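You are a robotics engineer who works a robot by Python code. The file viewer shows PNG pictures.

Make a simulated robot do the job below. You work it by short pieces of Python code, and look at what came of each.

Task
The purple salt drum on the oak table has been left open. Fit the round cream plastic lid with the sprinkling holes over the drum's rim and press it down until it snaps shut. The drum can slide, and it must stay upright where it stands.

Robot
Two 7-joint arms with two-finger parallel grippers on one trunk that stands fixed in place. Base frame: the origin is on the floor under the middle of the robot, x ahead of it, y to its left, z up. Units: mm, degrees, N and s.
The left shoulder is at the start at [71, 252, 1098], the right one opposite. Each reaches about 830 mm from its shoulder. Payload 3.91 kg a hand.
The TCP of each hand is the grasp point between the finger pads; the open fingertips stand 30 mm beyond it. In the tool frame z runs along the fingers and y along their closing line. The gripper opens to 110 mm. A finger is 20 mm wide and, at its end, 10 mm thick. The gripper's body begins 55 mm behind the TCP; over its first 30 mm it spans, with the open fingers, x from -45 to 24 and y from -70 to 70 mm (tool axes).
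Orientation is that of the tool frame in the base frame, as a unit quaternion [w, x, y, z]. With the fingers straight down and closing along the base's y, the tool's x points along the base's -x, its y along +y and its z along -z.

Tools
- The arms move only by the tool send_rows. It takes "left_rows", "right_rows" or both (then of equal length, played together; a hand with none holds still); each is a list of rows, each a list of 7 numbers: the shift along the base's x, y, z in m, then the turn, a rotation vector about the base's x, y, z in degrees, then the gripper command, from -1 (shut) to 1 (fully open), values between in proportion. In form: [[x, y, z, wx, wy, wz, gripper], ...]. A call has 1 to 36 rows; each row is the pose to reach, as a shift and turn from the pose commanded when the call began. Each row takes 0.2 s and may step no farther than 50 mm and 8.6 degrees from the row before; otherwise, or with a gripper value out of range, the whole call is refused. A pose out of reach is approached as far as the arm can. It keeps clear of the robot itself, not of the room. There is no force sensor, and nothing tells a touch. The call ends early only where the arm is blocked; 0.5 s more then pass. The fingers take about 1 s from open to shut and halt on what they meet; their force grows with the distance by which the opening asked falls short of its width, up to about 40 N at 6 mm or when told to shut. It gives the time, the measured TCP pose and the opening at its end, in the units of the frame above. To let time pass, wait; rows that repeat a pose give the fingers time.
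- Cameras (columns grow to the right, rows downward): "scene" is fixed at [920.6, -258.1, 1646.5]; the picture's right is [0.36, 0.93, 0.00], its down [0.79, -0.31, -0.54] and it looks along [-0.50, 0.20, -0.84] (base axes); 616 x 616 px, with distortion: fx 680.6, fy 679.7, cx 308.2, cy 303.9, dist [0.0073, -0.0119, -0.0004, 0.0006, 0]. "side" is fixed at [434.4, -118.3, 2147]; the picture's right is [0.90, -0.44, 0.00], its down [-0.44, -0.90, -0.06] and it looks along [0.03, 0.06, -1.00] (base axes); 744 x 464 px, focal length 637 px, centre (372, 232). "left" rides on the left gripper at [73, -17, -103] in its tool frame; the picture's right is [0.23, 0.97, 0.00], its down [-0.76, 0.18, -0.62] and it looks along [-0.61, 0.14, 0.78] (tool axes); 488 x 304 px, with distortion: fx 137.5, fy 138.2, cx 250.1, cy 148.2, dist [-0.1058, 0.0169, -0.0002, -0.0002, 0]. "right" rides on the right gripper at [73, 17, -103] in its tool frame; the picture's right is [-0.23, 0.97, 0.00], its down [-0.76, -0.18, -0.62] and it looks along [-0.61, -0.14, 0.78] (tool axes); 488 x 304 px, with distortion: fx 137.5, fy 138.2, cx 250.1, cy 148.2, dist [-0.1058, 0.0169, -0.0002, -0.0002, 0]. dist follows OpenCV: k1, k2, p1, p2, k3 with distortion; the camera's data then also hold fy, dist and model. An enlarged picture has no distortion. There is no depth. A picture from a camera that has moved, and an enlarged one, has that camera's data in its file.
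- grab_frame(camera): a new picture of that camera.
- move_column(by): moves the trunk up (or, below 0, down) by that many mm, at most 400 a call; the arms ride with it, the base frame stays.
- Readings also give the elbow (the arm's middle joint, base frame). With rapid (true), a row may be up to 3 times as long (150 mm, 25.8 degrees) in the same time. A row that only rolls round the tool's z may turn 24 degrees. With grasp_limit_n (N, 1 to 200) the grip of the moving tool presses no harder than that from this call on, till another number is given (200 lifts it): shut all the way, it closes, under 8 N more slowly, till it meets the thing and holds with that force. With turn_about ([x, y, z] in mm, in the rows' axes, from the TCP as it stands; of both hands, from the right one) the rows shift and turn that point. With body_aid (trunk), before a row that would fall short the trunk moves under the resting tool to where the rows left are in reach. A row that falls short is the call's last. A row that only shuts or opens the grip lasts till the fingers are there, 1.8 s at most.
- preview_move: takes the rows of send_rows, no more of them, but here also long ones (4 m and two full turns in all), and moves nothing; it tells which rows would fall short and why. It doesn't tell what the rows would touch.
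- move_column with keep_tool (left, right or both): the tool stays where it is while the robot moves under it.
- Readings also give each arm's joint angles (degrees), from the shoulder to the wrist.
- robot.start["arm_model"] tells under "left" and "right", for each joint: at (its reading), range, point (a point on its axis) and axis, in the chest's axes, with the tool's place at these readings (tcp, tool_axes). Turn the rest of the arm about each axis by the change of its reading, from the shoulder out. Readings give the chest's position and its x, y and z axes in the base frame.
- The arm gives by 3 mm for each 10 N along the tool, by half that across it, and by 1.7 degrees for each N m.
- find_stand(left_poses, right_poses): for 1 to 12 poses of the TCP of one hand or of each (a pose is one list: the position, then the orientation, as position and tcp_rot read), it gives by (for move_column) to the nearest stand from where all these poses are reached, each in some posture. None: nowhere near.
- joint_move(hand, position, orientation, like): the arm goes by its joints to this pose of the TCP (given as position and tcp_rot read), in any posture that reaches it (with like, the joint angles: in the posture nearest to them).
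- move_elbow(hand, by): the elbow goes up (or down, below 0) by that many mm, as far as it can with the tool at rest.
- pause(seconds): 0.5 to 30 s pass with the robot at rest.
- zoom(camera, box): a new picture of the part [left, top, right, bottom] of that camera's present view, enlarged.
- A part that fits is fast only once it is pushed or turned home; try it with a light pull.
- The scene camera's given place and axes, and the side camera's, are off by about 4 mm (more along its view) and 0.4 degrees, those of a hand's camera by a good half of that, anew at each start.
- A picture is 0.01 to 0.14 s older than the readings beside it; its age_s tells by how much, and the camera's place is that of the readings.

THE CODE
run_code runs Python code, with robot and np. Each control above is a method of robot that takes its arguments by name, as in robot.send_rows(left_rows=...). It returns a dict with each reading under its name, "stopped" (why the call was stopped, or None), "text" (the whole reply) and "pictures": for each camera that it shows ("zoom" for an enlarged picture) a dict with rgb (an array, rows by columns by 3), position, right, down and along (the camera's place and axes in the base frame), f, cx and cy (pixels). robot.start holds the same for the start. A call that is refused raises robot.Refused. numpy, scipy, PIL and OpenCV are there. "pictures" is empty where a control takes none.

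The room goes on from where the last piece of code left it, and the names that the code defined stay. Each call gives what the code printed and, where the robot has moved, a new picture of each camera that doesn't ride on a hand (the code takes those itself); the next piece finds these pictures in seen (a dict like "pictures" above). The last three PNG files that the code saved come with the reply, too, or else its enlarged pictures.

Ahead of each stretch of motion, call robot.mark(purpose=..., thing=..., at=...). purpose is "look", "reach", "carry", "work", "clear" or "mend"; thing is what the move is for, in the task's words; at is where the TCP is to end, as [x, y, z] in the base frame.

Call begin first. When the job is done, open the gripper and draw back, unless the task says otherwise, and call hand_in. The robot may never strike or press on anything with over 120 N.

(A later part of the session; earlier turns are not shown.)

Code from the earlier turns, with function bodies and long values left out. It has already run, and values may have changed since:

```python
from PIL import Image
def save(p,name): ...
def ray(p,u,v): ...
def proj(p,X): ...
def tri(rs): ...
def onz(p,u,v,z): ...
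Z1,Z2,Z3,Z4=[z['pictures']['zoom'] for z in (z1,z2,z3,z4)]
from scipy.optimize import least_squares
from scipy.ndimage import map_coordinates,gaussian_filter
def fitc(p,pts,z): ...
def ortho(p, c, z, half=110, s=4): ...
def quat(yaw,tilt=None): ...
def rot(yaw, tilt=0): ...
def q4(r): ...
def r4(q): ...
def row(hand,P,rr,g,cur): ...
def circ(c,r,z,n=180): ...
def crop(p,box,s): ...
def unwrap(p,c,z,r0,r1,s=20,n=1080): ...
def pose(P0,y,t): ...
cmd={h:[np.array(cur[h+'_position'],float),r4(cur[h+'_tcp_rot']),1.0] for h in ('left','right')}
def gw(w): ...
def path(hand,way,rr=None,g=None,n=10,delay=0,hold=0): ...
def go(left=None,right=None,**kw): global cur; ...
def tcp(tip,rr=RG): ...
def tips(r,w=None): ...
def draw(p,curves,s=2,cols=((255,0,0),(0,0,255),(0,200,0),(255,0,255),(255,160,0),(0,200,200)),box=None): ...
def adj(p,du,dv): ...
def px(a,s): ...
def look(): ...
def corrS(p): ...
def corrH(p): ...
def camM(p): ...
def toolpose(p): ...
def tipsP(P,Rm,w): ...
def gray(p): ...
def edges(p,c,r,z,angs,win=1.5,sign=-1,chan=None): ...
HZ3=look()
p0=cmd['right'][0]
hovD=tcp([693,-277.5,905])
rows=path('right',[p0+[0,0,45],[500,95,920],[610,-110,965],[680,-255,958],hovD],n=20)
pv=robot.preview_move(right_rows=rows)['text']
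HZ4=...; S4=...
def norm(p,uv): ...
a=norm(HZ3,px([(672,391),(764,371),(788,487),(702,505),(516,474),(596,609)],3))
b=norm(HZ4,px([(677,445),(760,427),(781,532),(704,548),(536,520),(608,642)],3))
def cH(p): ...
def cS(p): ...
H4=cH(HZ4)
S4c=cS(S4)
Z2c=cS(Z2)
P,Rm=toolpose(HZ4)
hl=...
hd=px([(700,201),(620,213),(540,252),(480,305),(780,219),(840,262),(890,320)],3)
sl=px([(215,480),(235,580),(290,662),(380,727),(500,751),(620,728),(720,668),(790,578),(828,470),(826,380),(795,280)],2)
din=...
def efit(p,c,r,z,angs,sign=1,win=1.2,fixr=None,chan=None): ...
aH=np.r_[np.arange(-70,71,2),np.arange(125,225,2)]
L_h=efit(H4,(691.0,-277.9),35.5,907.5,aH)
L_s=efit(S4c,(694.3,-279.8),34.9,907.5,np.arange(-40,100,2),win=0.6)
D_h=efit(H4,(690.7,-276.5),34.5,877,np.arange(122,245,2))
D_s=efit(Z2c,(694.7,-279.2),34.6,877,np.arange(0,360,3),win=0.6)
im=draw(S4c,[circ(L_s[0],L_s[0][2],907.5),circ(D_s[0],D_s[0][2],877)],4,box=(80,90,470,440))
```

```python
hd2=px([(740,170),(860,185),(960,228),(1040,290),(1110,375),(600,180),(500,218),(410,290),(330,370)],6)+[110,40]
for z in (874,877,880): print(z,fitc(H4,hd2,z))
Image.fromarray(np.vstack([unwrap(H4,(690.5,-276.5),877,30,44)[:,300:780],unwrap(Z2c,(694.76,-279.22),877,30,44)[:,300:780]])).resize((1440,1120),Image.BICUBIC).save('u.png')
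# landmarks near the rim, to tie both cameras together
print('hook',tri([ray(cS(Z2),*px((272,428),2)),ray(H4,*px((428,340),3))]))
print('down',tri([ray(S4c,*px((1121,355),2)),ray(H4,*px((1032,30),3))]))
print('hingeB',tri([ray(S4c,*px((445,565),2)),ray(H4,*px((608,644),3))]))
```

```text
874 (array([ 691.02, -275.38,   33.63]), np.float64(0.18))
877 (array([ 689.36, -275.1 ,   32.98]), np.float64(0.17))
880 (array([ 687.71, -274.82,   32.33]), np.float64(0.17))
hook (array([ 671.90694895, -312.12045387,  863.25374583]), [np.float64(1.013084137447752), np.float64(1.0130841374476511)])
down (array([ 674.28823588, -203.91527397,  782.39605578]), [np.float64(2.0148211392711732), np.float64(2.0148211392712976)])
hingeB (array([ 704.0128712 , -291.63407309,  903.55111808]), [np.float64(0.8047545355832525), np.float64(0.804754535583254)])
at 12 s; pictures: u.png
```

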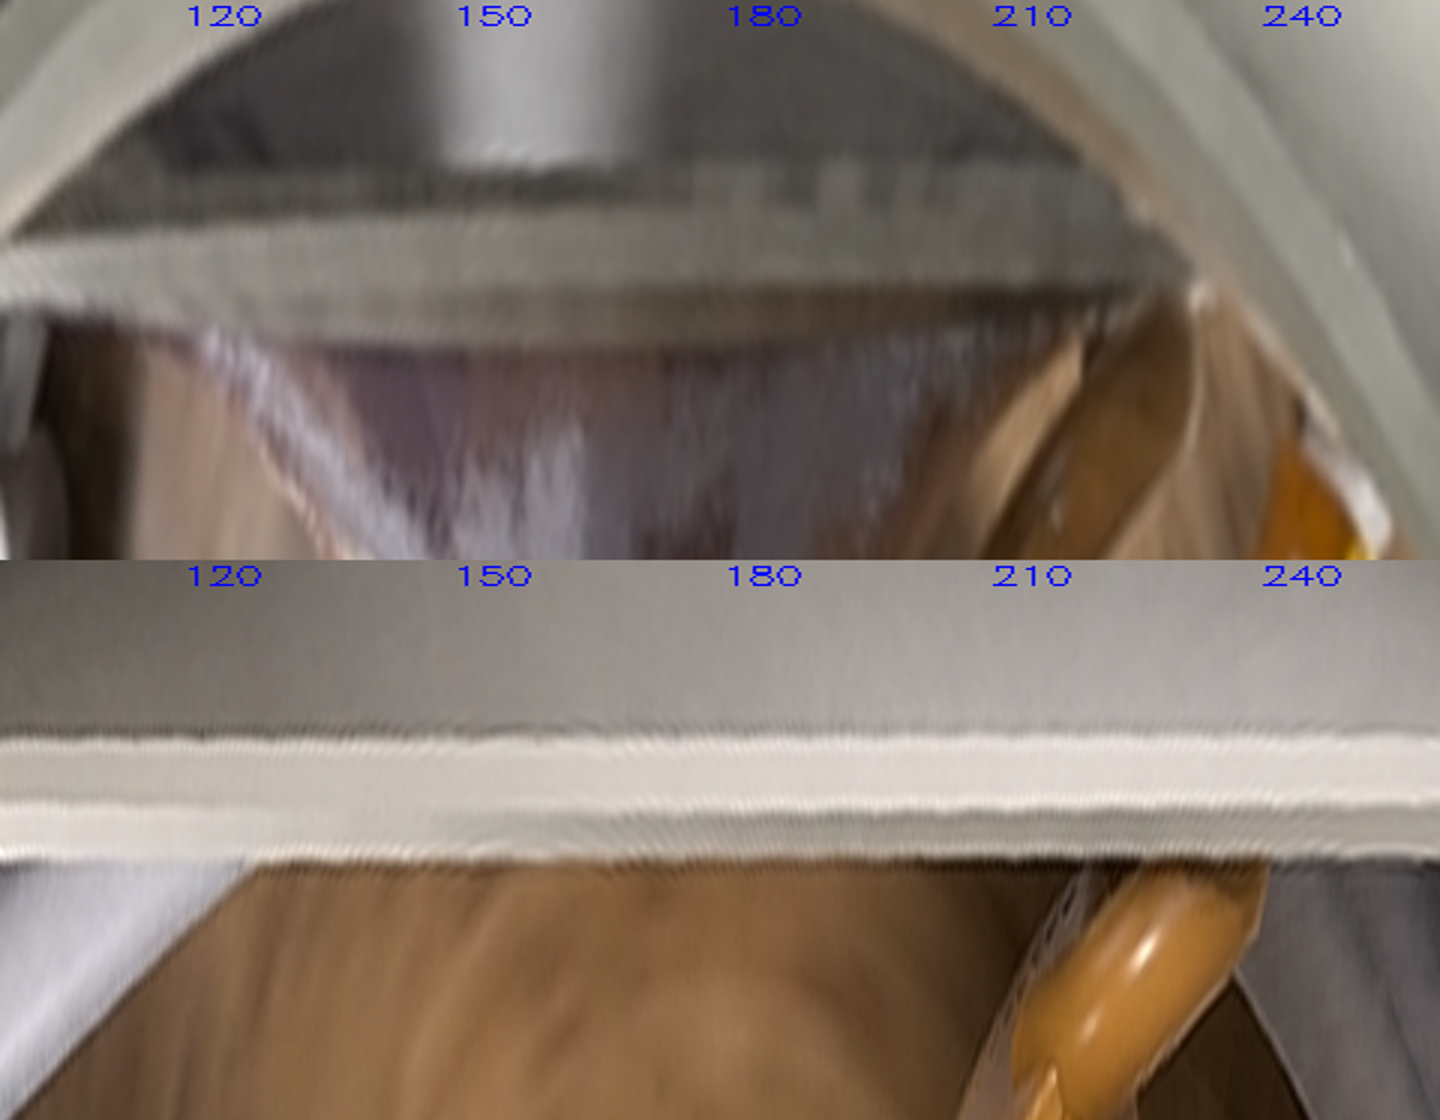

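```python
r=go(right=path('right',[cmd['right'][0]+[0.7,1.1,-22]],n=4,hold=1))
def shots():
    return robot.zoom(camera='right',box=[195,75,315,160])['pictures']['zoom'], robot.zoom(camera='scene',box=[165,485,268,588])['pictures']['zoom']
HZ5,S5=shots(); H5=cH(HZ5); S5c=cS(S5)
P,Rm=toolpose(HZ5); tip=P+Rm.apply([0,0,30]); print('tip',tip.round(1))
zt=tip[2]+5.3
L_h=efit(H5,tip[:2]+[-1.6,0.1],35.5,zt,aH); print('lid hand',L_h[:2],zt)
L_s=efit(S5c,(694.8,-278.9),35.5,887.8,np.arange(-40,100,2),win=1.3,fixr=35.5); print('lid scene',L_s[:2])
Image.fromarray(draw(H5,[circ(L_h[0],L_h[0][2],zt)],3)).save('h.png')
Image.fromarray(draw(S5c,[circ(L_s[0],L_s[0][2],887.8),circ(D_s[0],37.5,877)],2)).save('s.png')
```

```text
time_s: 13.0
left_position: [439.4, 378.2, 1059.4]
left_tcp_rot: [0.0, -0.001, 1.0, -0.001]
left_grip_width: 110.1
left_joint angles: [155.3, 69.0, -105.7, 109.7, 107.6, -102.1, 41.0]
left_elbow: [195.9, 554.4, 1176.0]
right_position: [690.8, -275.7, 911.9]
right_tcp_rot: [0.053, -0.003, 0.999, 0.0]
right_grip_width: 74.4
right_joint angles: [117.8, 27.5, -84.3, 52.9, -96.9, 87.1, -155.1]
right_elbow: [377.9, -378.7, 1088.8]
right joints allow a turn about the tool's z of: [330.0, -10.0]
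trunk travel left (down, up): [-362.0, 152.0]
chest position: [52.5, -0.6, 1108.8]
chest axes: [[0.8667, 0.0, -0.4987], [0.0, 1.0, 0.0], [0.4987, 0.0, 0.8667]]
stopped None cmd right [ 690.6 -276.4  912.8]
tip [ 692.7 -275.6  883.1]
lid hand (array([ 691.16, -275.47,   35.56]), 0.048) 888.4029343229867
lid scene (array([ 695.33, -279.16,   35.5 ]), 0.032)
at 13 s; pictures: scene, side, h.png, s.png
```

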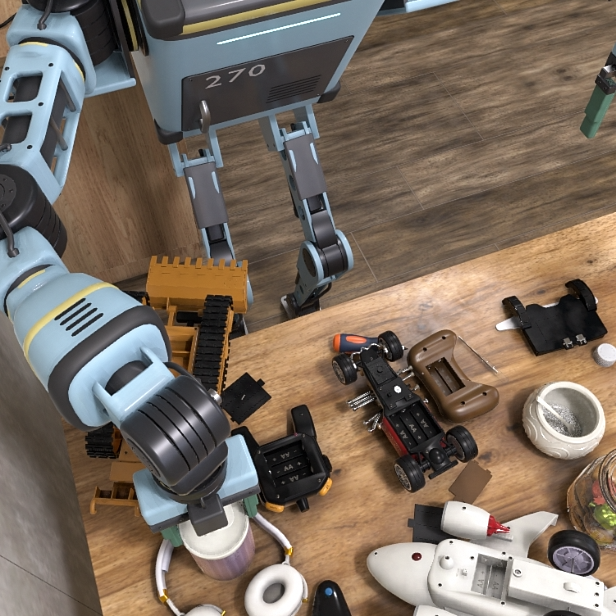

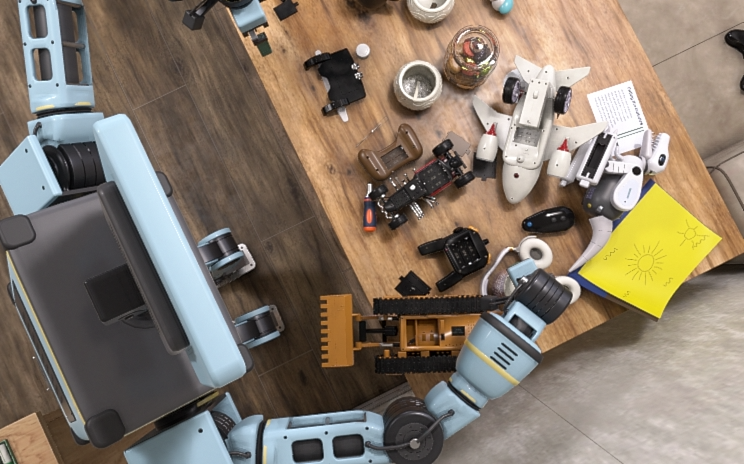

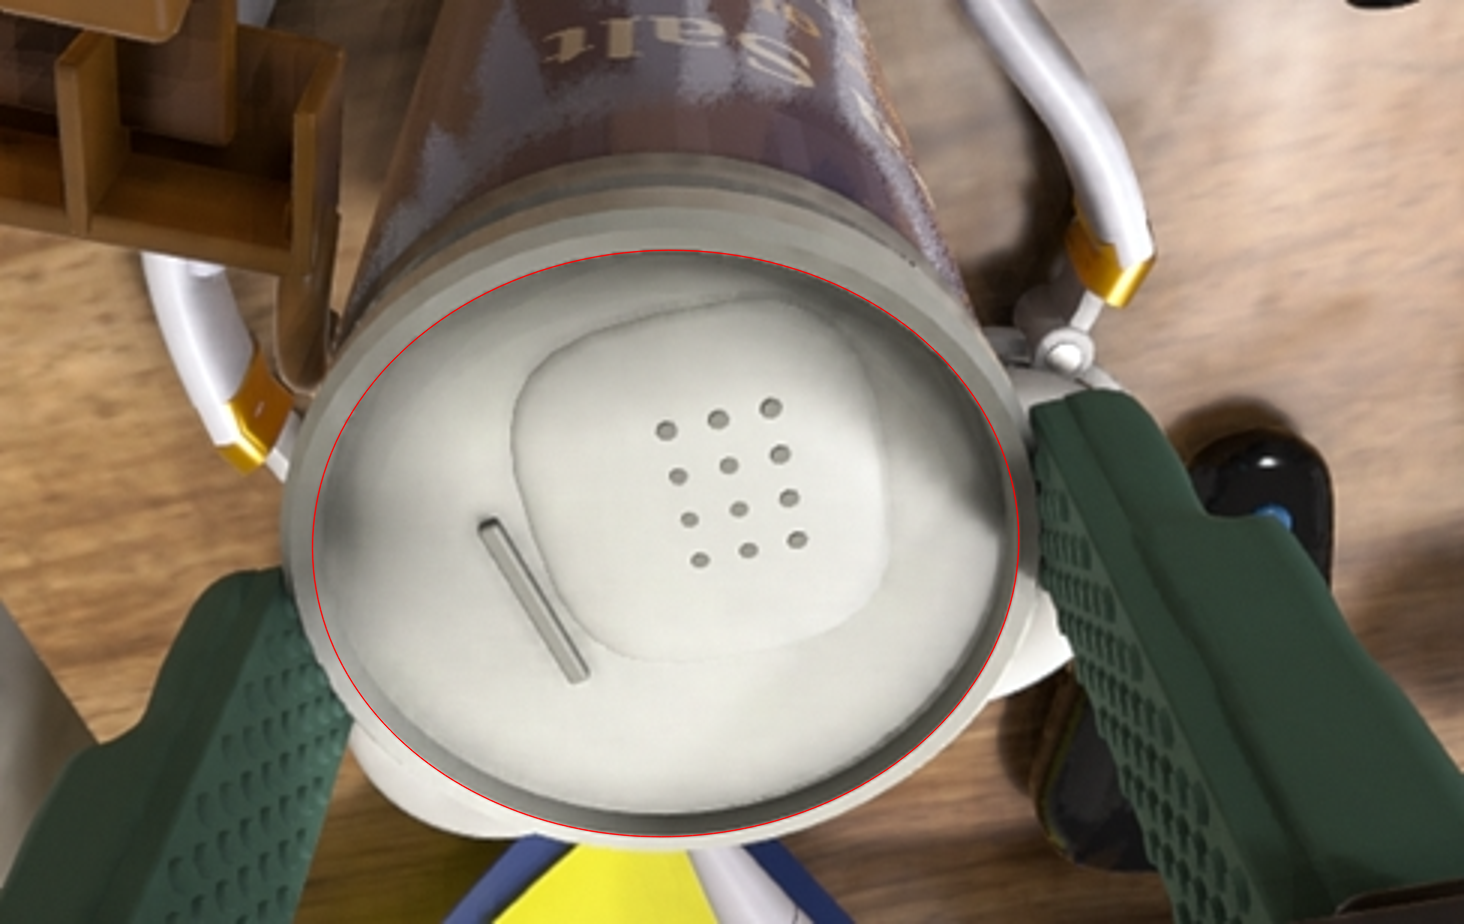

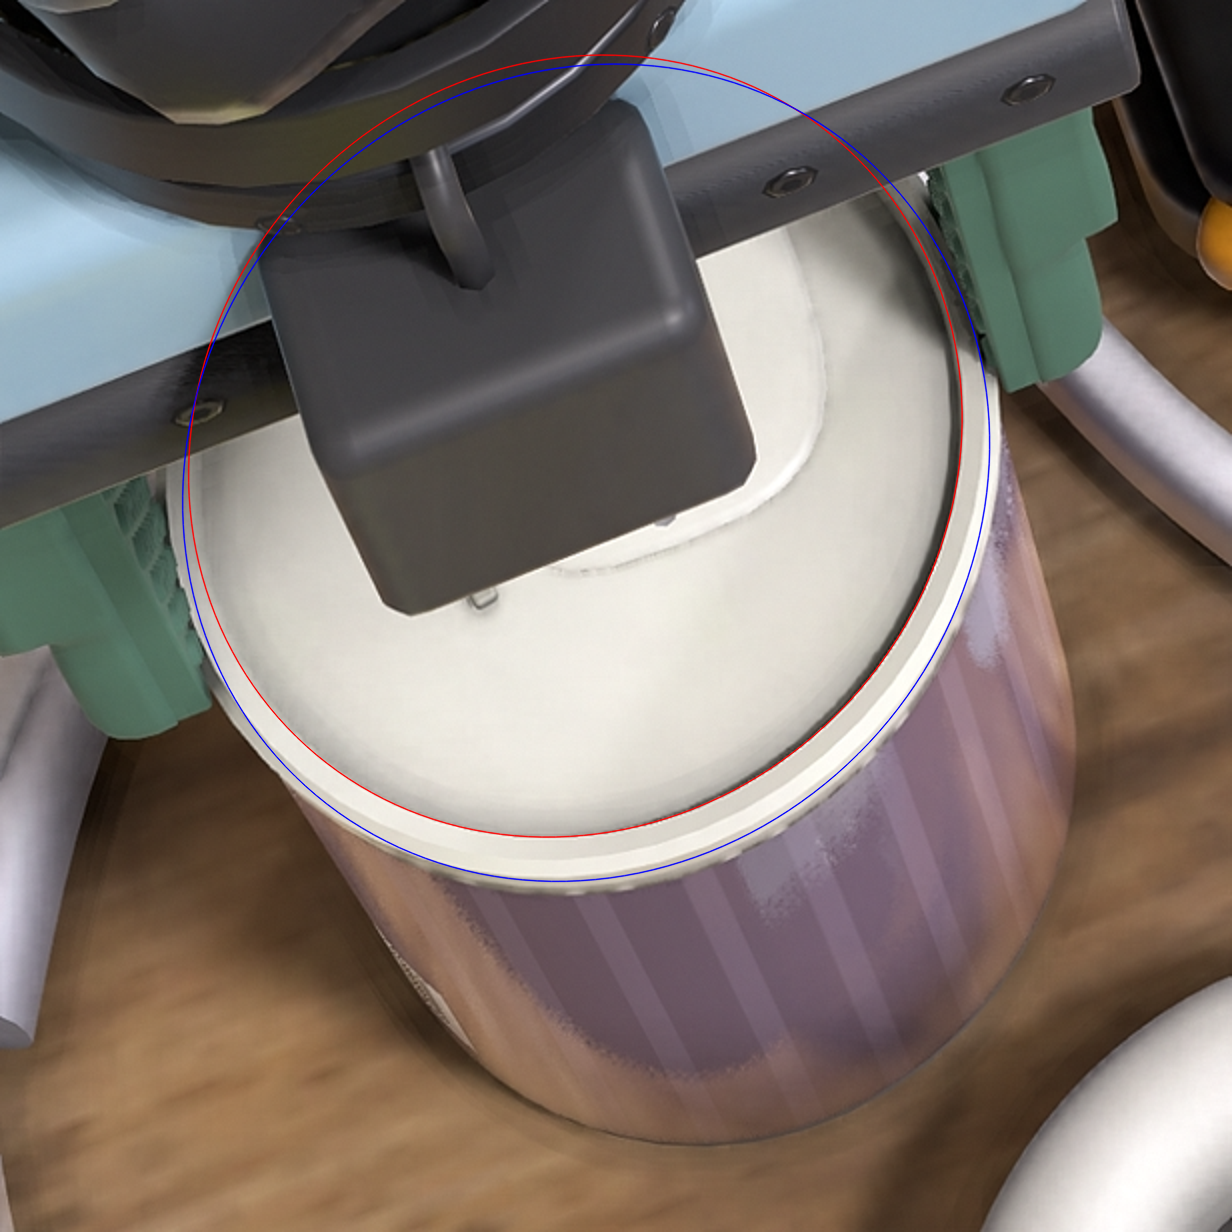

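```python
def purple(p):
    a=gaussian_filter(p['rgb'].astype(float),(0.7,0.7,0)); return a[...,1]-0.5*(a[...,0]+a[...,2])
for nm,H,c in (('H4',H4,(690.9,-276.2)),('H5',H5,(691.1,-275.4))):
    for z in (873.5,):
        print(nm,z,efit(H,c,37.5,z,np.arange(125,215,2),sign=-1,win=1.2,fixr=37.5,chan=purple(H))[:2])
print('scene band',efit(Z2c,(694.76,-279.22),37.5,873.5,np.arange(-40,60,2),sign=-1,win=1.0,fixr=37.5,chan=purple(Z2c))[:2],efit(S5c,(694.76,-279.22),37.5,873.5,np.arange(-30,50,2),sign=-1,win=1.0,fixr=37.5,chan=purple(S5c))[:2])
Image.fromarray(np.vstack([unwrap(H5,(691.16,-275.47),873.5,30,44)[:,270:780],unwrap(H4,(690.9,-276.2),873.5,30,44)[:,270:780]])).resize((1530,1120),Image.BICUBIC).save('u.png')
```

```text
H4 873.5 (array([ 690.47, -276.05,   37.5 ]), 0.064)
H5 873.5 (array([ 690.38, -275.56,   37.5 ]), 0.055)
scene band (array([ 695.23, -279.2 ,   37.5 ]), 0.043) (array([ 695.2 , -279.19,   37.5 ]), 0.03)
at 13 s; pictures: u.png
```

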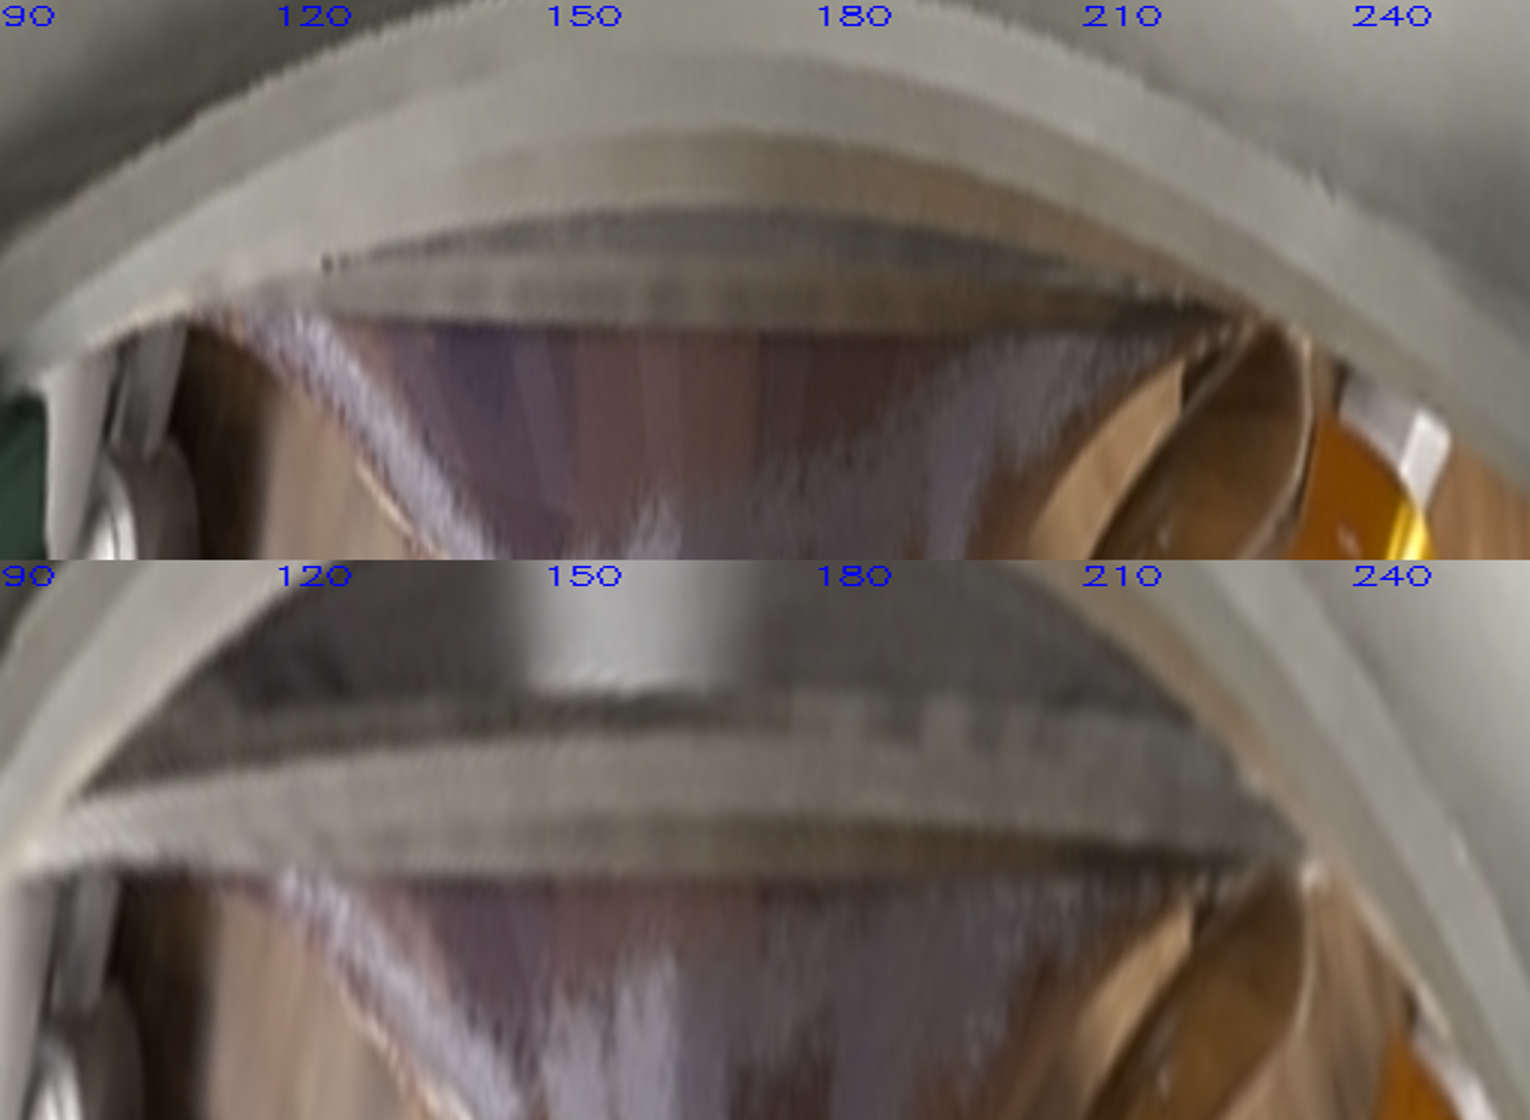

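```python
r=go(right=path('right',[cmd['right'][0]+[-0.4,0,-4],cmd['right'][0]+[-0.4,0,-13]],n=5,hold=1))
HZ6,S6=shots(); H6=cH(HZ6); S6c=cS(S6)
P,Rm=toolpose(HZ6); tip=P+Rm.apply([0,0,30]); print('tip',tip.round(1))
zt=tip[2]+5.3
L_h=efit(H6,tip[:2]+[-1.6,0.1],35.5,zt,aH); print('lid hand',L_h[:2],zt)
L_s=efit(S6c,(694.8,-279.2),35.5,880,np.arange(-40,100,2),win=1.5,fixr=35.5); print('lid scene',L_s[:2])
Image.fromarray(draw(H6,[],3)).save('h.png')
Image.fromarray(draw(S6c,[],2)).save('s.png')
```

```text
time_s: 14.3
left_position: [437.5, 380.0, 1060.1]
left_tcp_rot: [0.001, -0.001, 1.0, -0.001]
left_grip_width: 110.1
left_joint angles: [155.2, 69.0, -105.8, 109.8, 107.6, -102.1, 41.0]
left_elbow: [195.9, 554.4, 1176.0]
right_position: [691.0, -274.7, 906.8]
right_tcp_rot: [0.056, -0.002, 0.998, 0.0]
right_grip_width: 74.4
right_joint angles: [117.2, 27.5, -84.4, 52.8, -97.2, 86.3, -155.1]
right_elbow: [380.1, -380.8, 1085.8]
right joints allow a turn about the tool's z of: [330.0, -10.0]
trunk travel left (down, up): [-362.0, 152.0]
chest position: [52.7, 0.9, 1109.0]
chest axes: [[0.8674, -0.0002, -0.4976], [0.0, 1.0, -0.0003], [0.4976, 0.0002, 0.8674]]
stopped None cmd right [ 690.2 -276.4  899.8]
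tip [ 692.9 -275.3  877.4]
lid hand (array([ 691.38, -275.19,   35.54]), 0.047) 882.7396497043899
lid scene (array([ 694.7 , -279.06,   35.5 ]), 0.041)
at 14 s; pictures: scene, side, h.png, s.png
```

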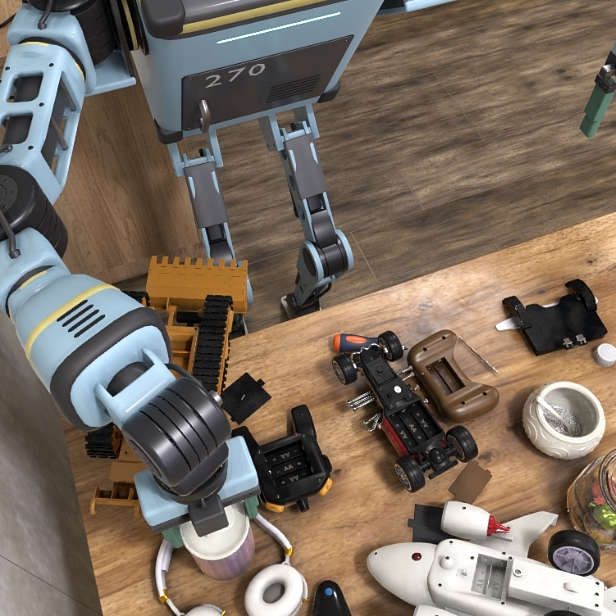

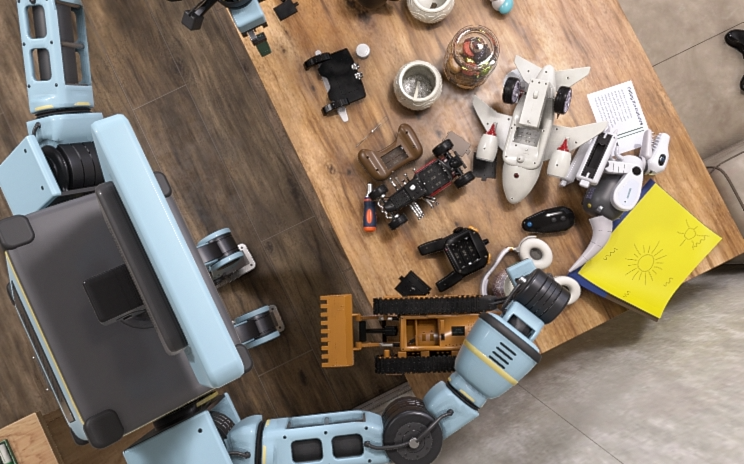

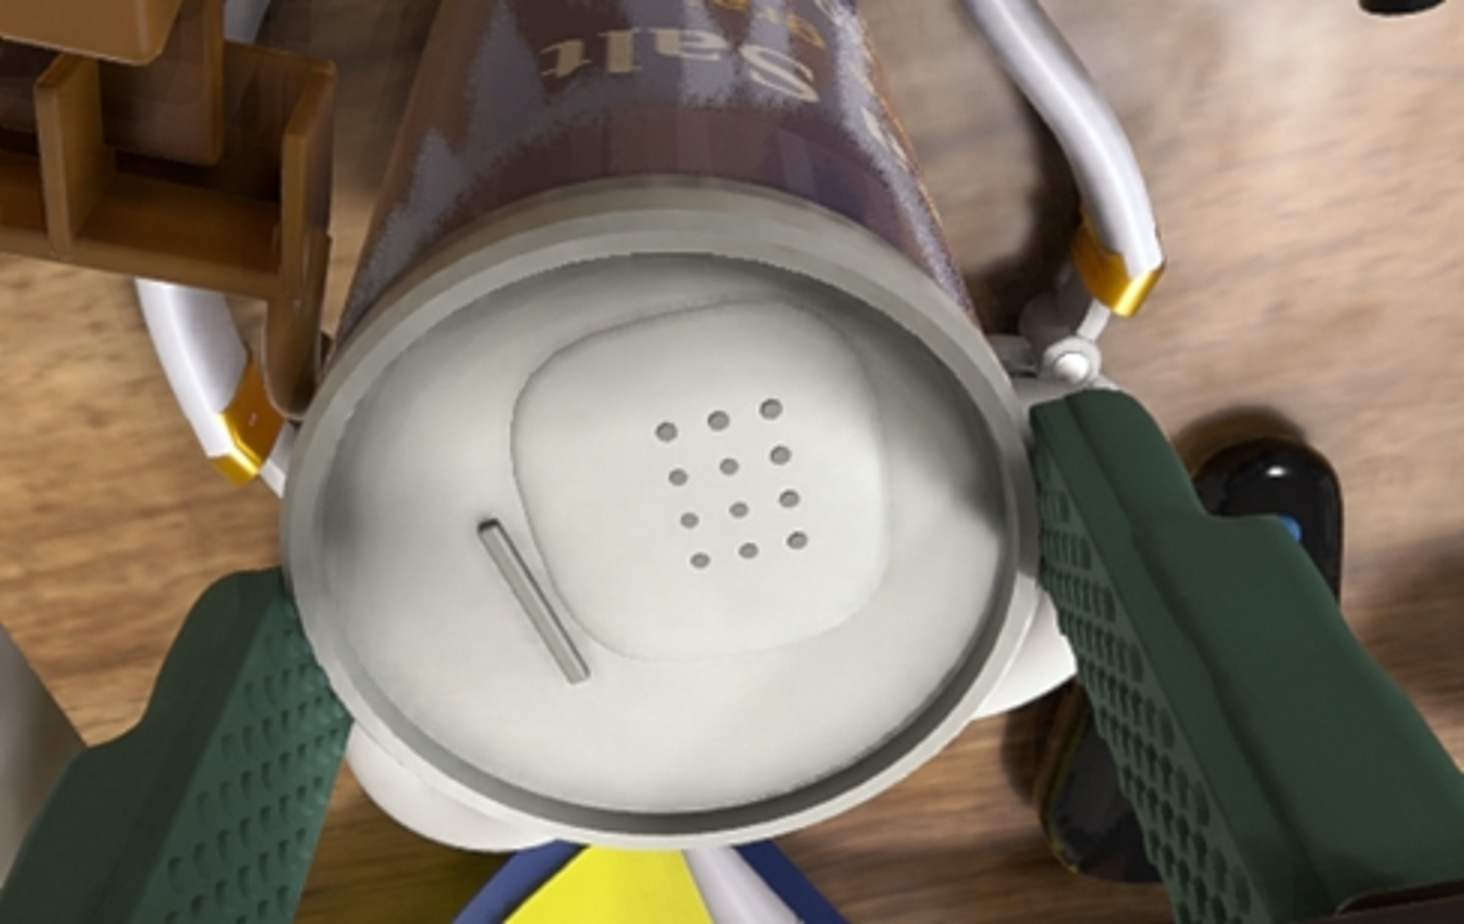

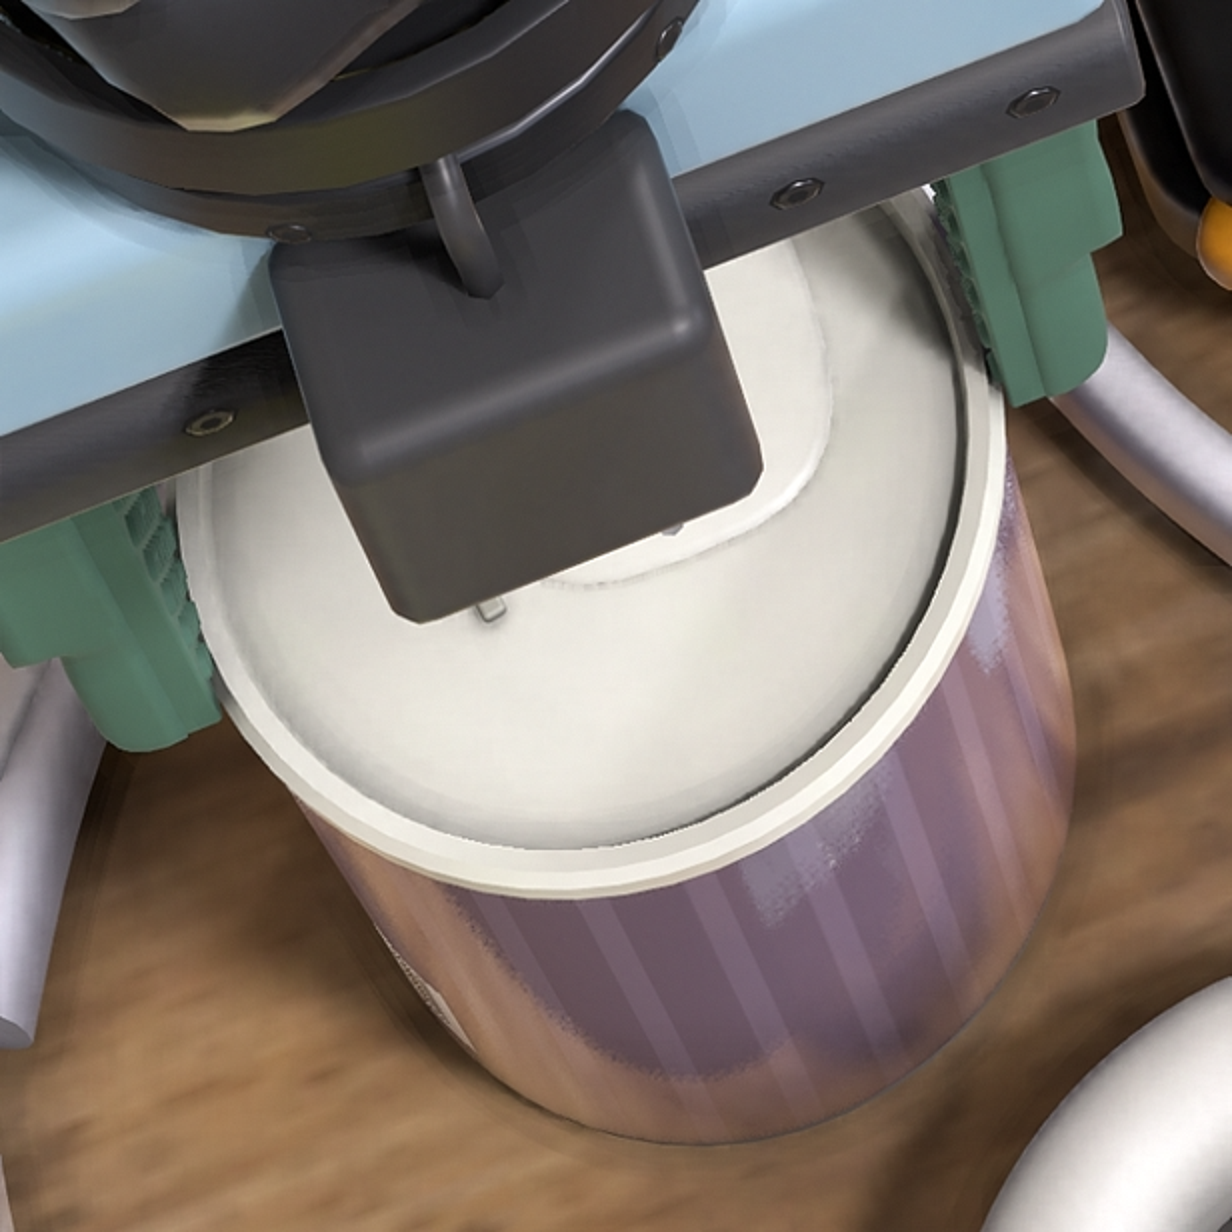

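```python
c0=cmd['right'][0].copy(); R0=cmd['right'][1]
def rw(P,rr,w):
    return [*map(float,(np.array(P)-cmd['right'][0])/1000),*map(float,np.degrees((rr*cmd['right'][1].inv()).as_rotvec())),float(w if w==-1 else gw(w))]
rows=[rw(c0+[0,0,3.5],R0,-1),rw(c0+[0,0,6.3],R0,-1),rw(c0+[0,0,6.3],R0,86),
      rw(tcp([693.2,-276.3,884],rot(0,3)),rot(0,3),86),rw([693.1,-276.3,920],rot(0),86),rw([693.1,-276.3,920.5],rot(0),76),rw([693.1,-276.3,920],rot(0),64),rw([693.1,-276.3,917],rot(0),64)]
pv=robot.preview_move(right_rows=rows+[rw([693.1,-276.3,885],rot(0),64)])['text'];print(pv)
if 'every row' in pv:
    robot.mark(purpose='reach',thing='top of the cream plastic lid',at=[693.1,-276.3,913.0])
    r=go(right=rows)
    HZ7,S7=shots(); H7=cH(HZ7); S7c=cS(S7)
    P,Rm=toolpose(HZ7); tip=P+Rm.apply([0,0,30]); print('tip',tip.round(1))
    L_h=efit(H7,(691.3,-275.5),35.5,883,aH,win=2.0); print('lid hand',L_h[:2])
    L_s=efit(S7c,(694.8,-279.2),35.5,880,np.arange(-40,60,2),win=1.2,fixr=35.5); print('lid scene',L_s[:2])
    Image.fromarray(draw(H7,[],3)).save('h.png')
    Image.fromarray(draw(S7c,[],2)).save('s.png')
```

```text
every row is in reach
time_s: 17.9
left_position: [441.0, 378.6, 1059.1]
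left_tcp_rot: [0.0, -0.001, 1.0, -0.001]
left_grip_width: 110.1
left_joint angles: [155.3, 69.0, -105.7, 109.7, 107.6, -102.1, 41.0]
left_elbow: [195.9, 554.4, 1176.0]
right_position: [693.8, -275.7, 917.4]
right_tcp_rot: [0.0, -0.001, 1.0, 0.002]
right_grip_width: 64.1
right_joint angles: [118.9, 21.2, -84.3, 39.5, -94.4, 92.6, -162.0]
right_elbow: [391.4, -346.2, 1095.4]
right joints allow a turn about the tool's z of: [330.0, -10.0]
trunk travel left (down, up): [-362.0, 152.0]
chest position: [54.4, 0.4, 1108.5]
chest axes: [[0.8667, 0.0, -0.4988], [0.0, 1.0, 0.0], [0.4988, 0.0, 0.8667]]
stopped None cmd right [ 693.1 -276.3  917. ]
tip [ 692.  -275.4  886.6]
lid hand (array([ 690.67, -275.31,   35.46]), 0.039)
lid scene (array([ 694.17, -279.33,   35.5 ]), 0.023)
at 18 s; pictures: scene, side, h.png, s.png
```

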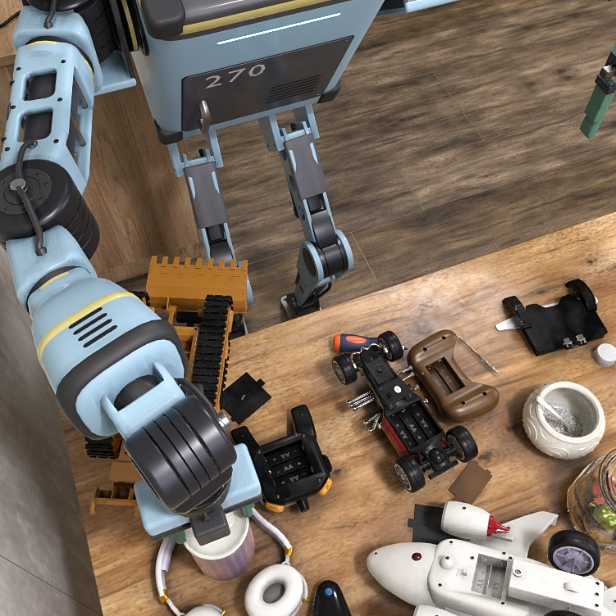

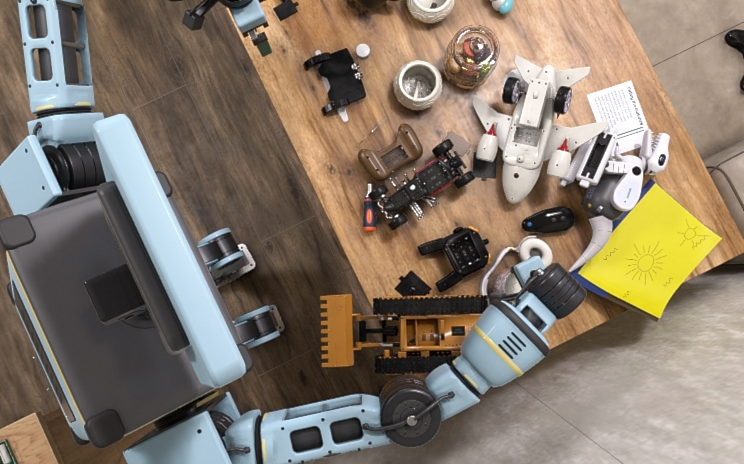

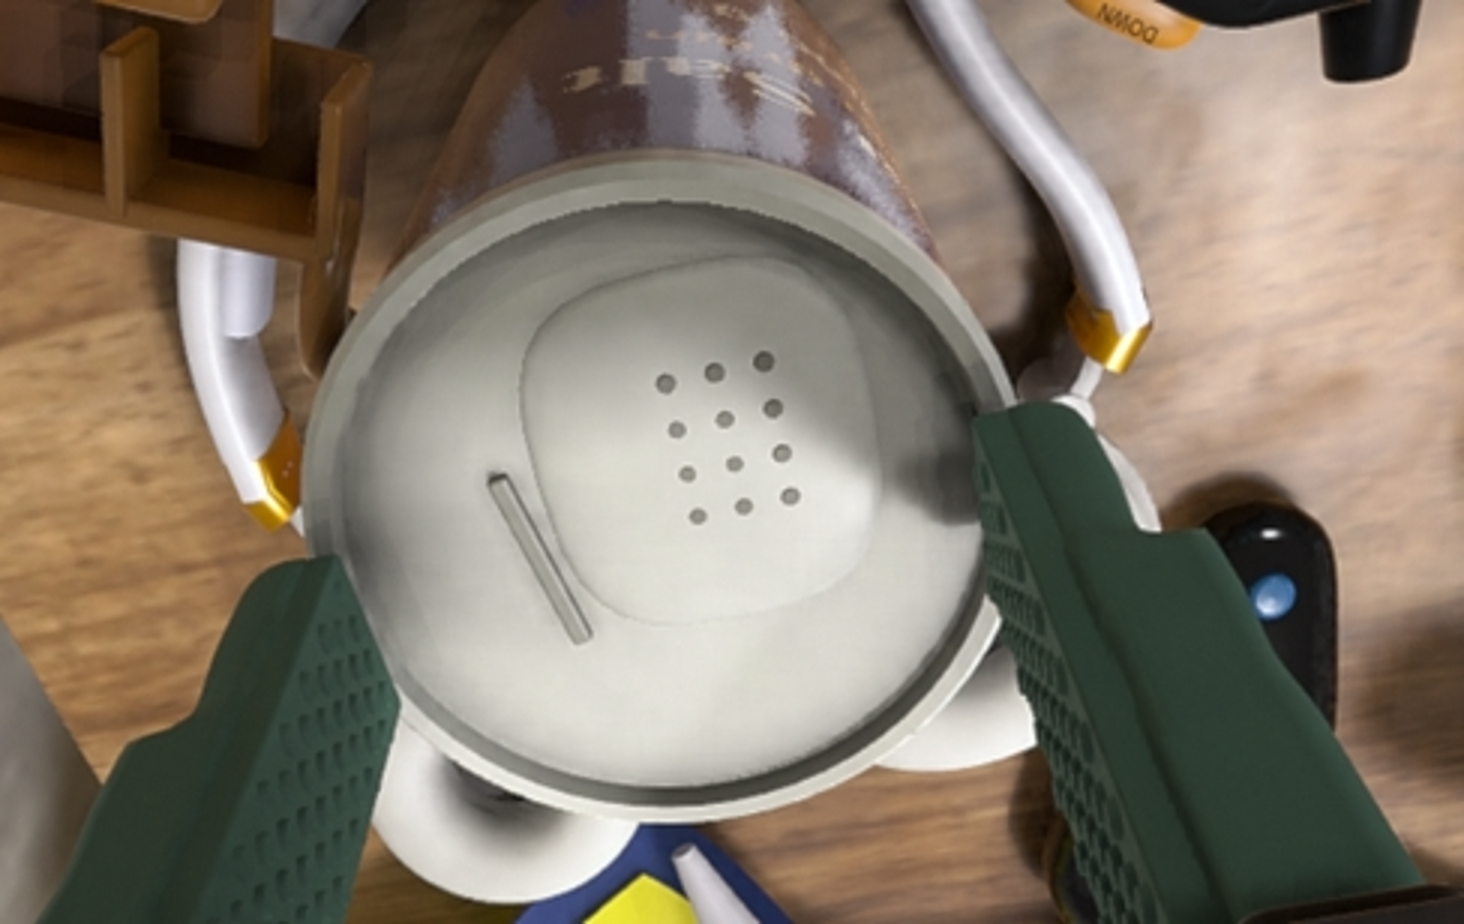

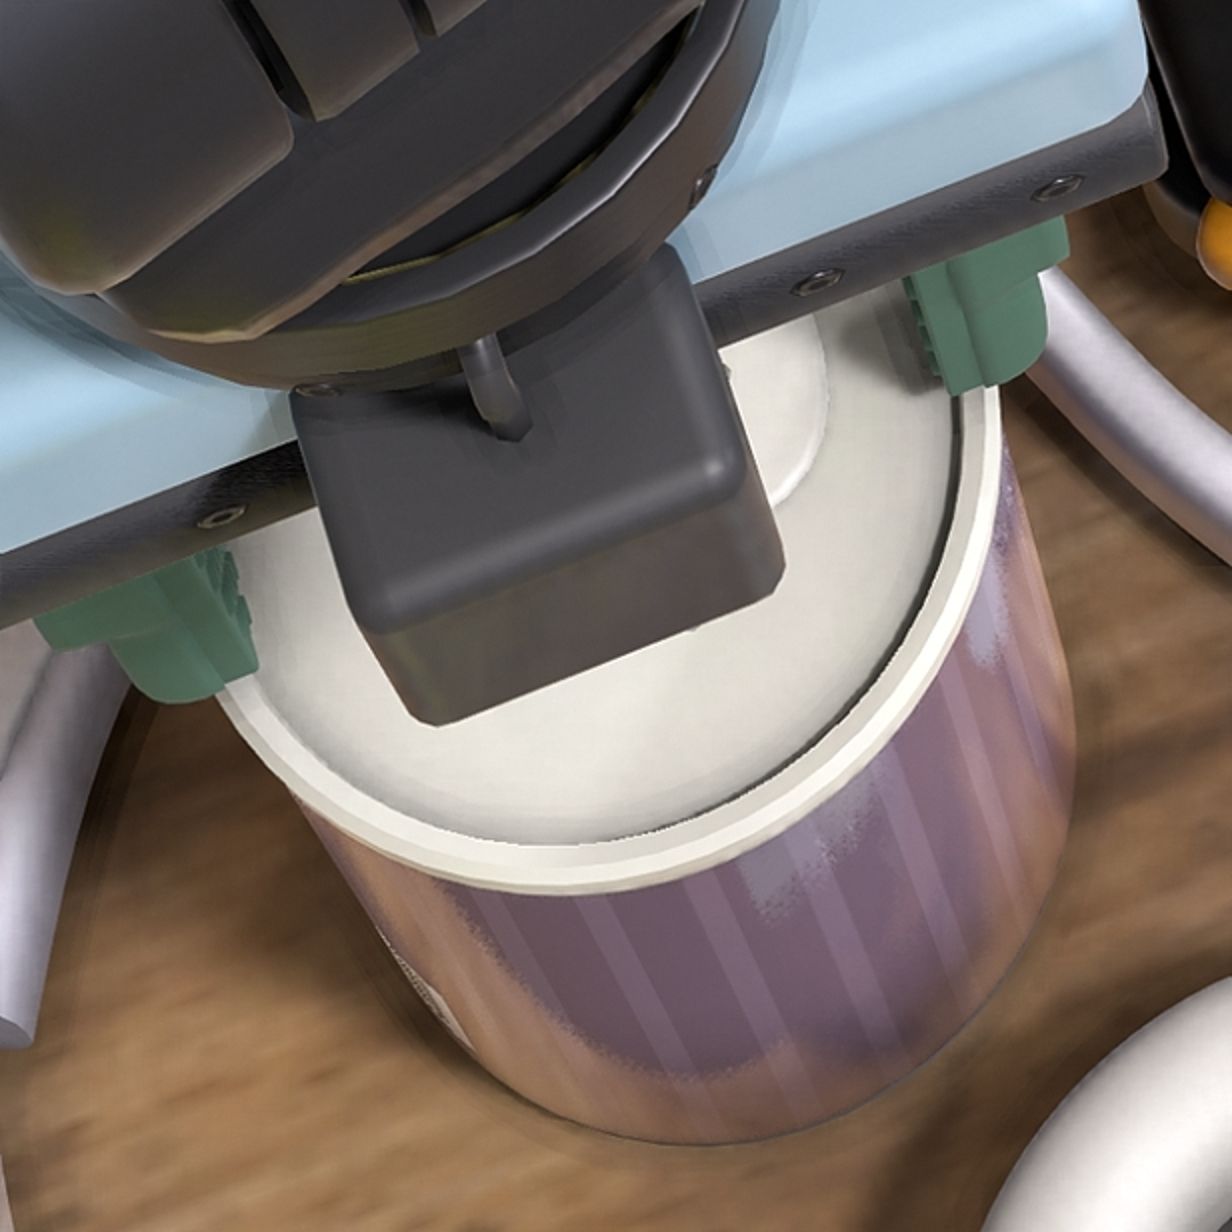

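```python
robot.mark(purpose='work',thing='cream plastic lid',at=[692.2,-276.3,909.0])
rows=[rw([692.3,-276.3,z],rot(0),64) for z in (913,910,907,904,901.5,899.5,899.5)]
r=go(right=rows)
def meas(tag):
    global HZn,Sn
    HZn,Sn=shots(); H=cH(HZn); Sc=cS(Sn)
    P,Rm=toolpose(HZn); tip=P+Rm.apply([0,0,30]); print('tip',tip.round(1))
    L_h=efit(H,(691.0,-275.5),35.5,881,aH,win=2.0); print('lid hand (z=881)',L_h[:2])
    print('band hand',efit(H,(690.4,-275.5),37.5,873.5,np.arange(135,205,2),sign=-1,win=1.5,fixr=37.5,chan=purple(H))[:2])
    L_s=efit(Sc,(694.8,-279.2),35.5,880,np.arange(-40,60,2),win=1.2,fixr=35.5); print('lid scene (z=880)',L_s[:2])
    Image.fromarray(draw(H,[],3)).save('h.png'); Image.fromarray(draw(Sc,[],2)).save('s.png')
    return HZn,Sn
HZ8,S8=meas('p')
```

```text
time_s: 19.4
left_position: [437.1, 378.5, 1060.4]
left_tcp_rot: [0.001, -0.001, 1.0, -0.001]
left_grip_width: 110.1
left_joint angles: [155.2, 69.0, -105.8, 109.8, 107.6, -102.1, 41.0]
left_elbow: [195.9, 554.4, 1176.0]
right_position: [692.5, -275.9, 912.3]
right_tcp_rot: [0.004, -0.002, 1.0, 0.001]
right_grip_width: 64.1
right_joint angles: [118.3, 21.3, -84.4, 40.0, -94.8, 91.8, -161.7]
right_elbow: [394.1, -343.2, 1089.3]
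right joints allow a turn about the tool's z of: [330.0, -10.0]
trunk travel left (down, up): [-362.0, 152.0]
chest position: [52.2, 1.3, 1108.0]
chest axes: [[0.8678, -0.0003, -0.497], [0.0, 1.0, -0.0006], [0.497, 0.0005, 0.8678]]
stopped None cmd right [ 692.3 -276.3  899.5]
tip [ 691.5 -275.3  881.6]
lid hand (z=881) (array([ 691.57, -275.81,   35.75]), 0.037)
band hand (array([ 690.45, -275.5 ,   37.5 ]), 0.092)
lid scene (z=880) (array([ 694.15, -279.32,   35.5 ]), 0.023)
at 19 s; pictures: scene, side, h.png, s.png
```

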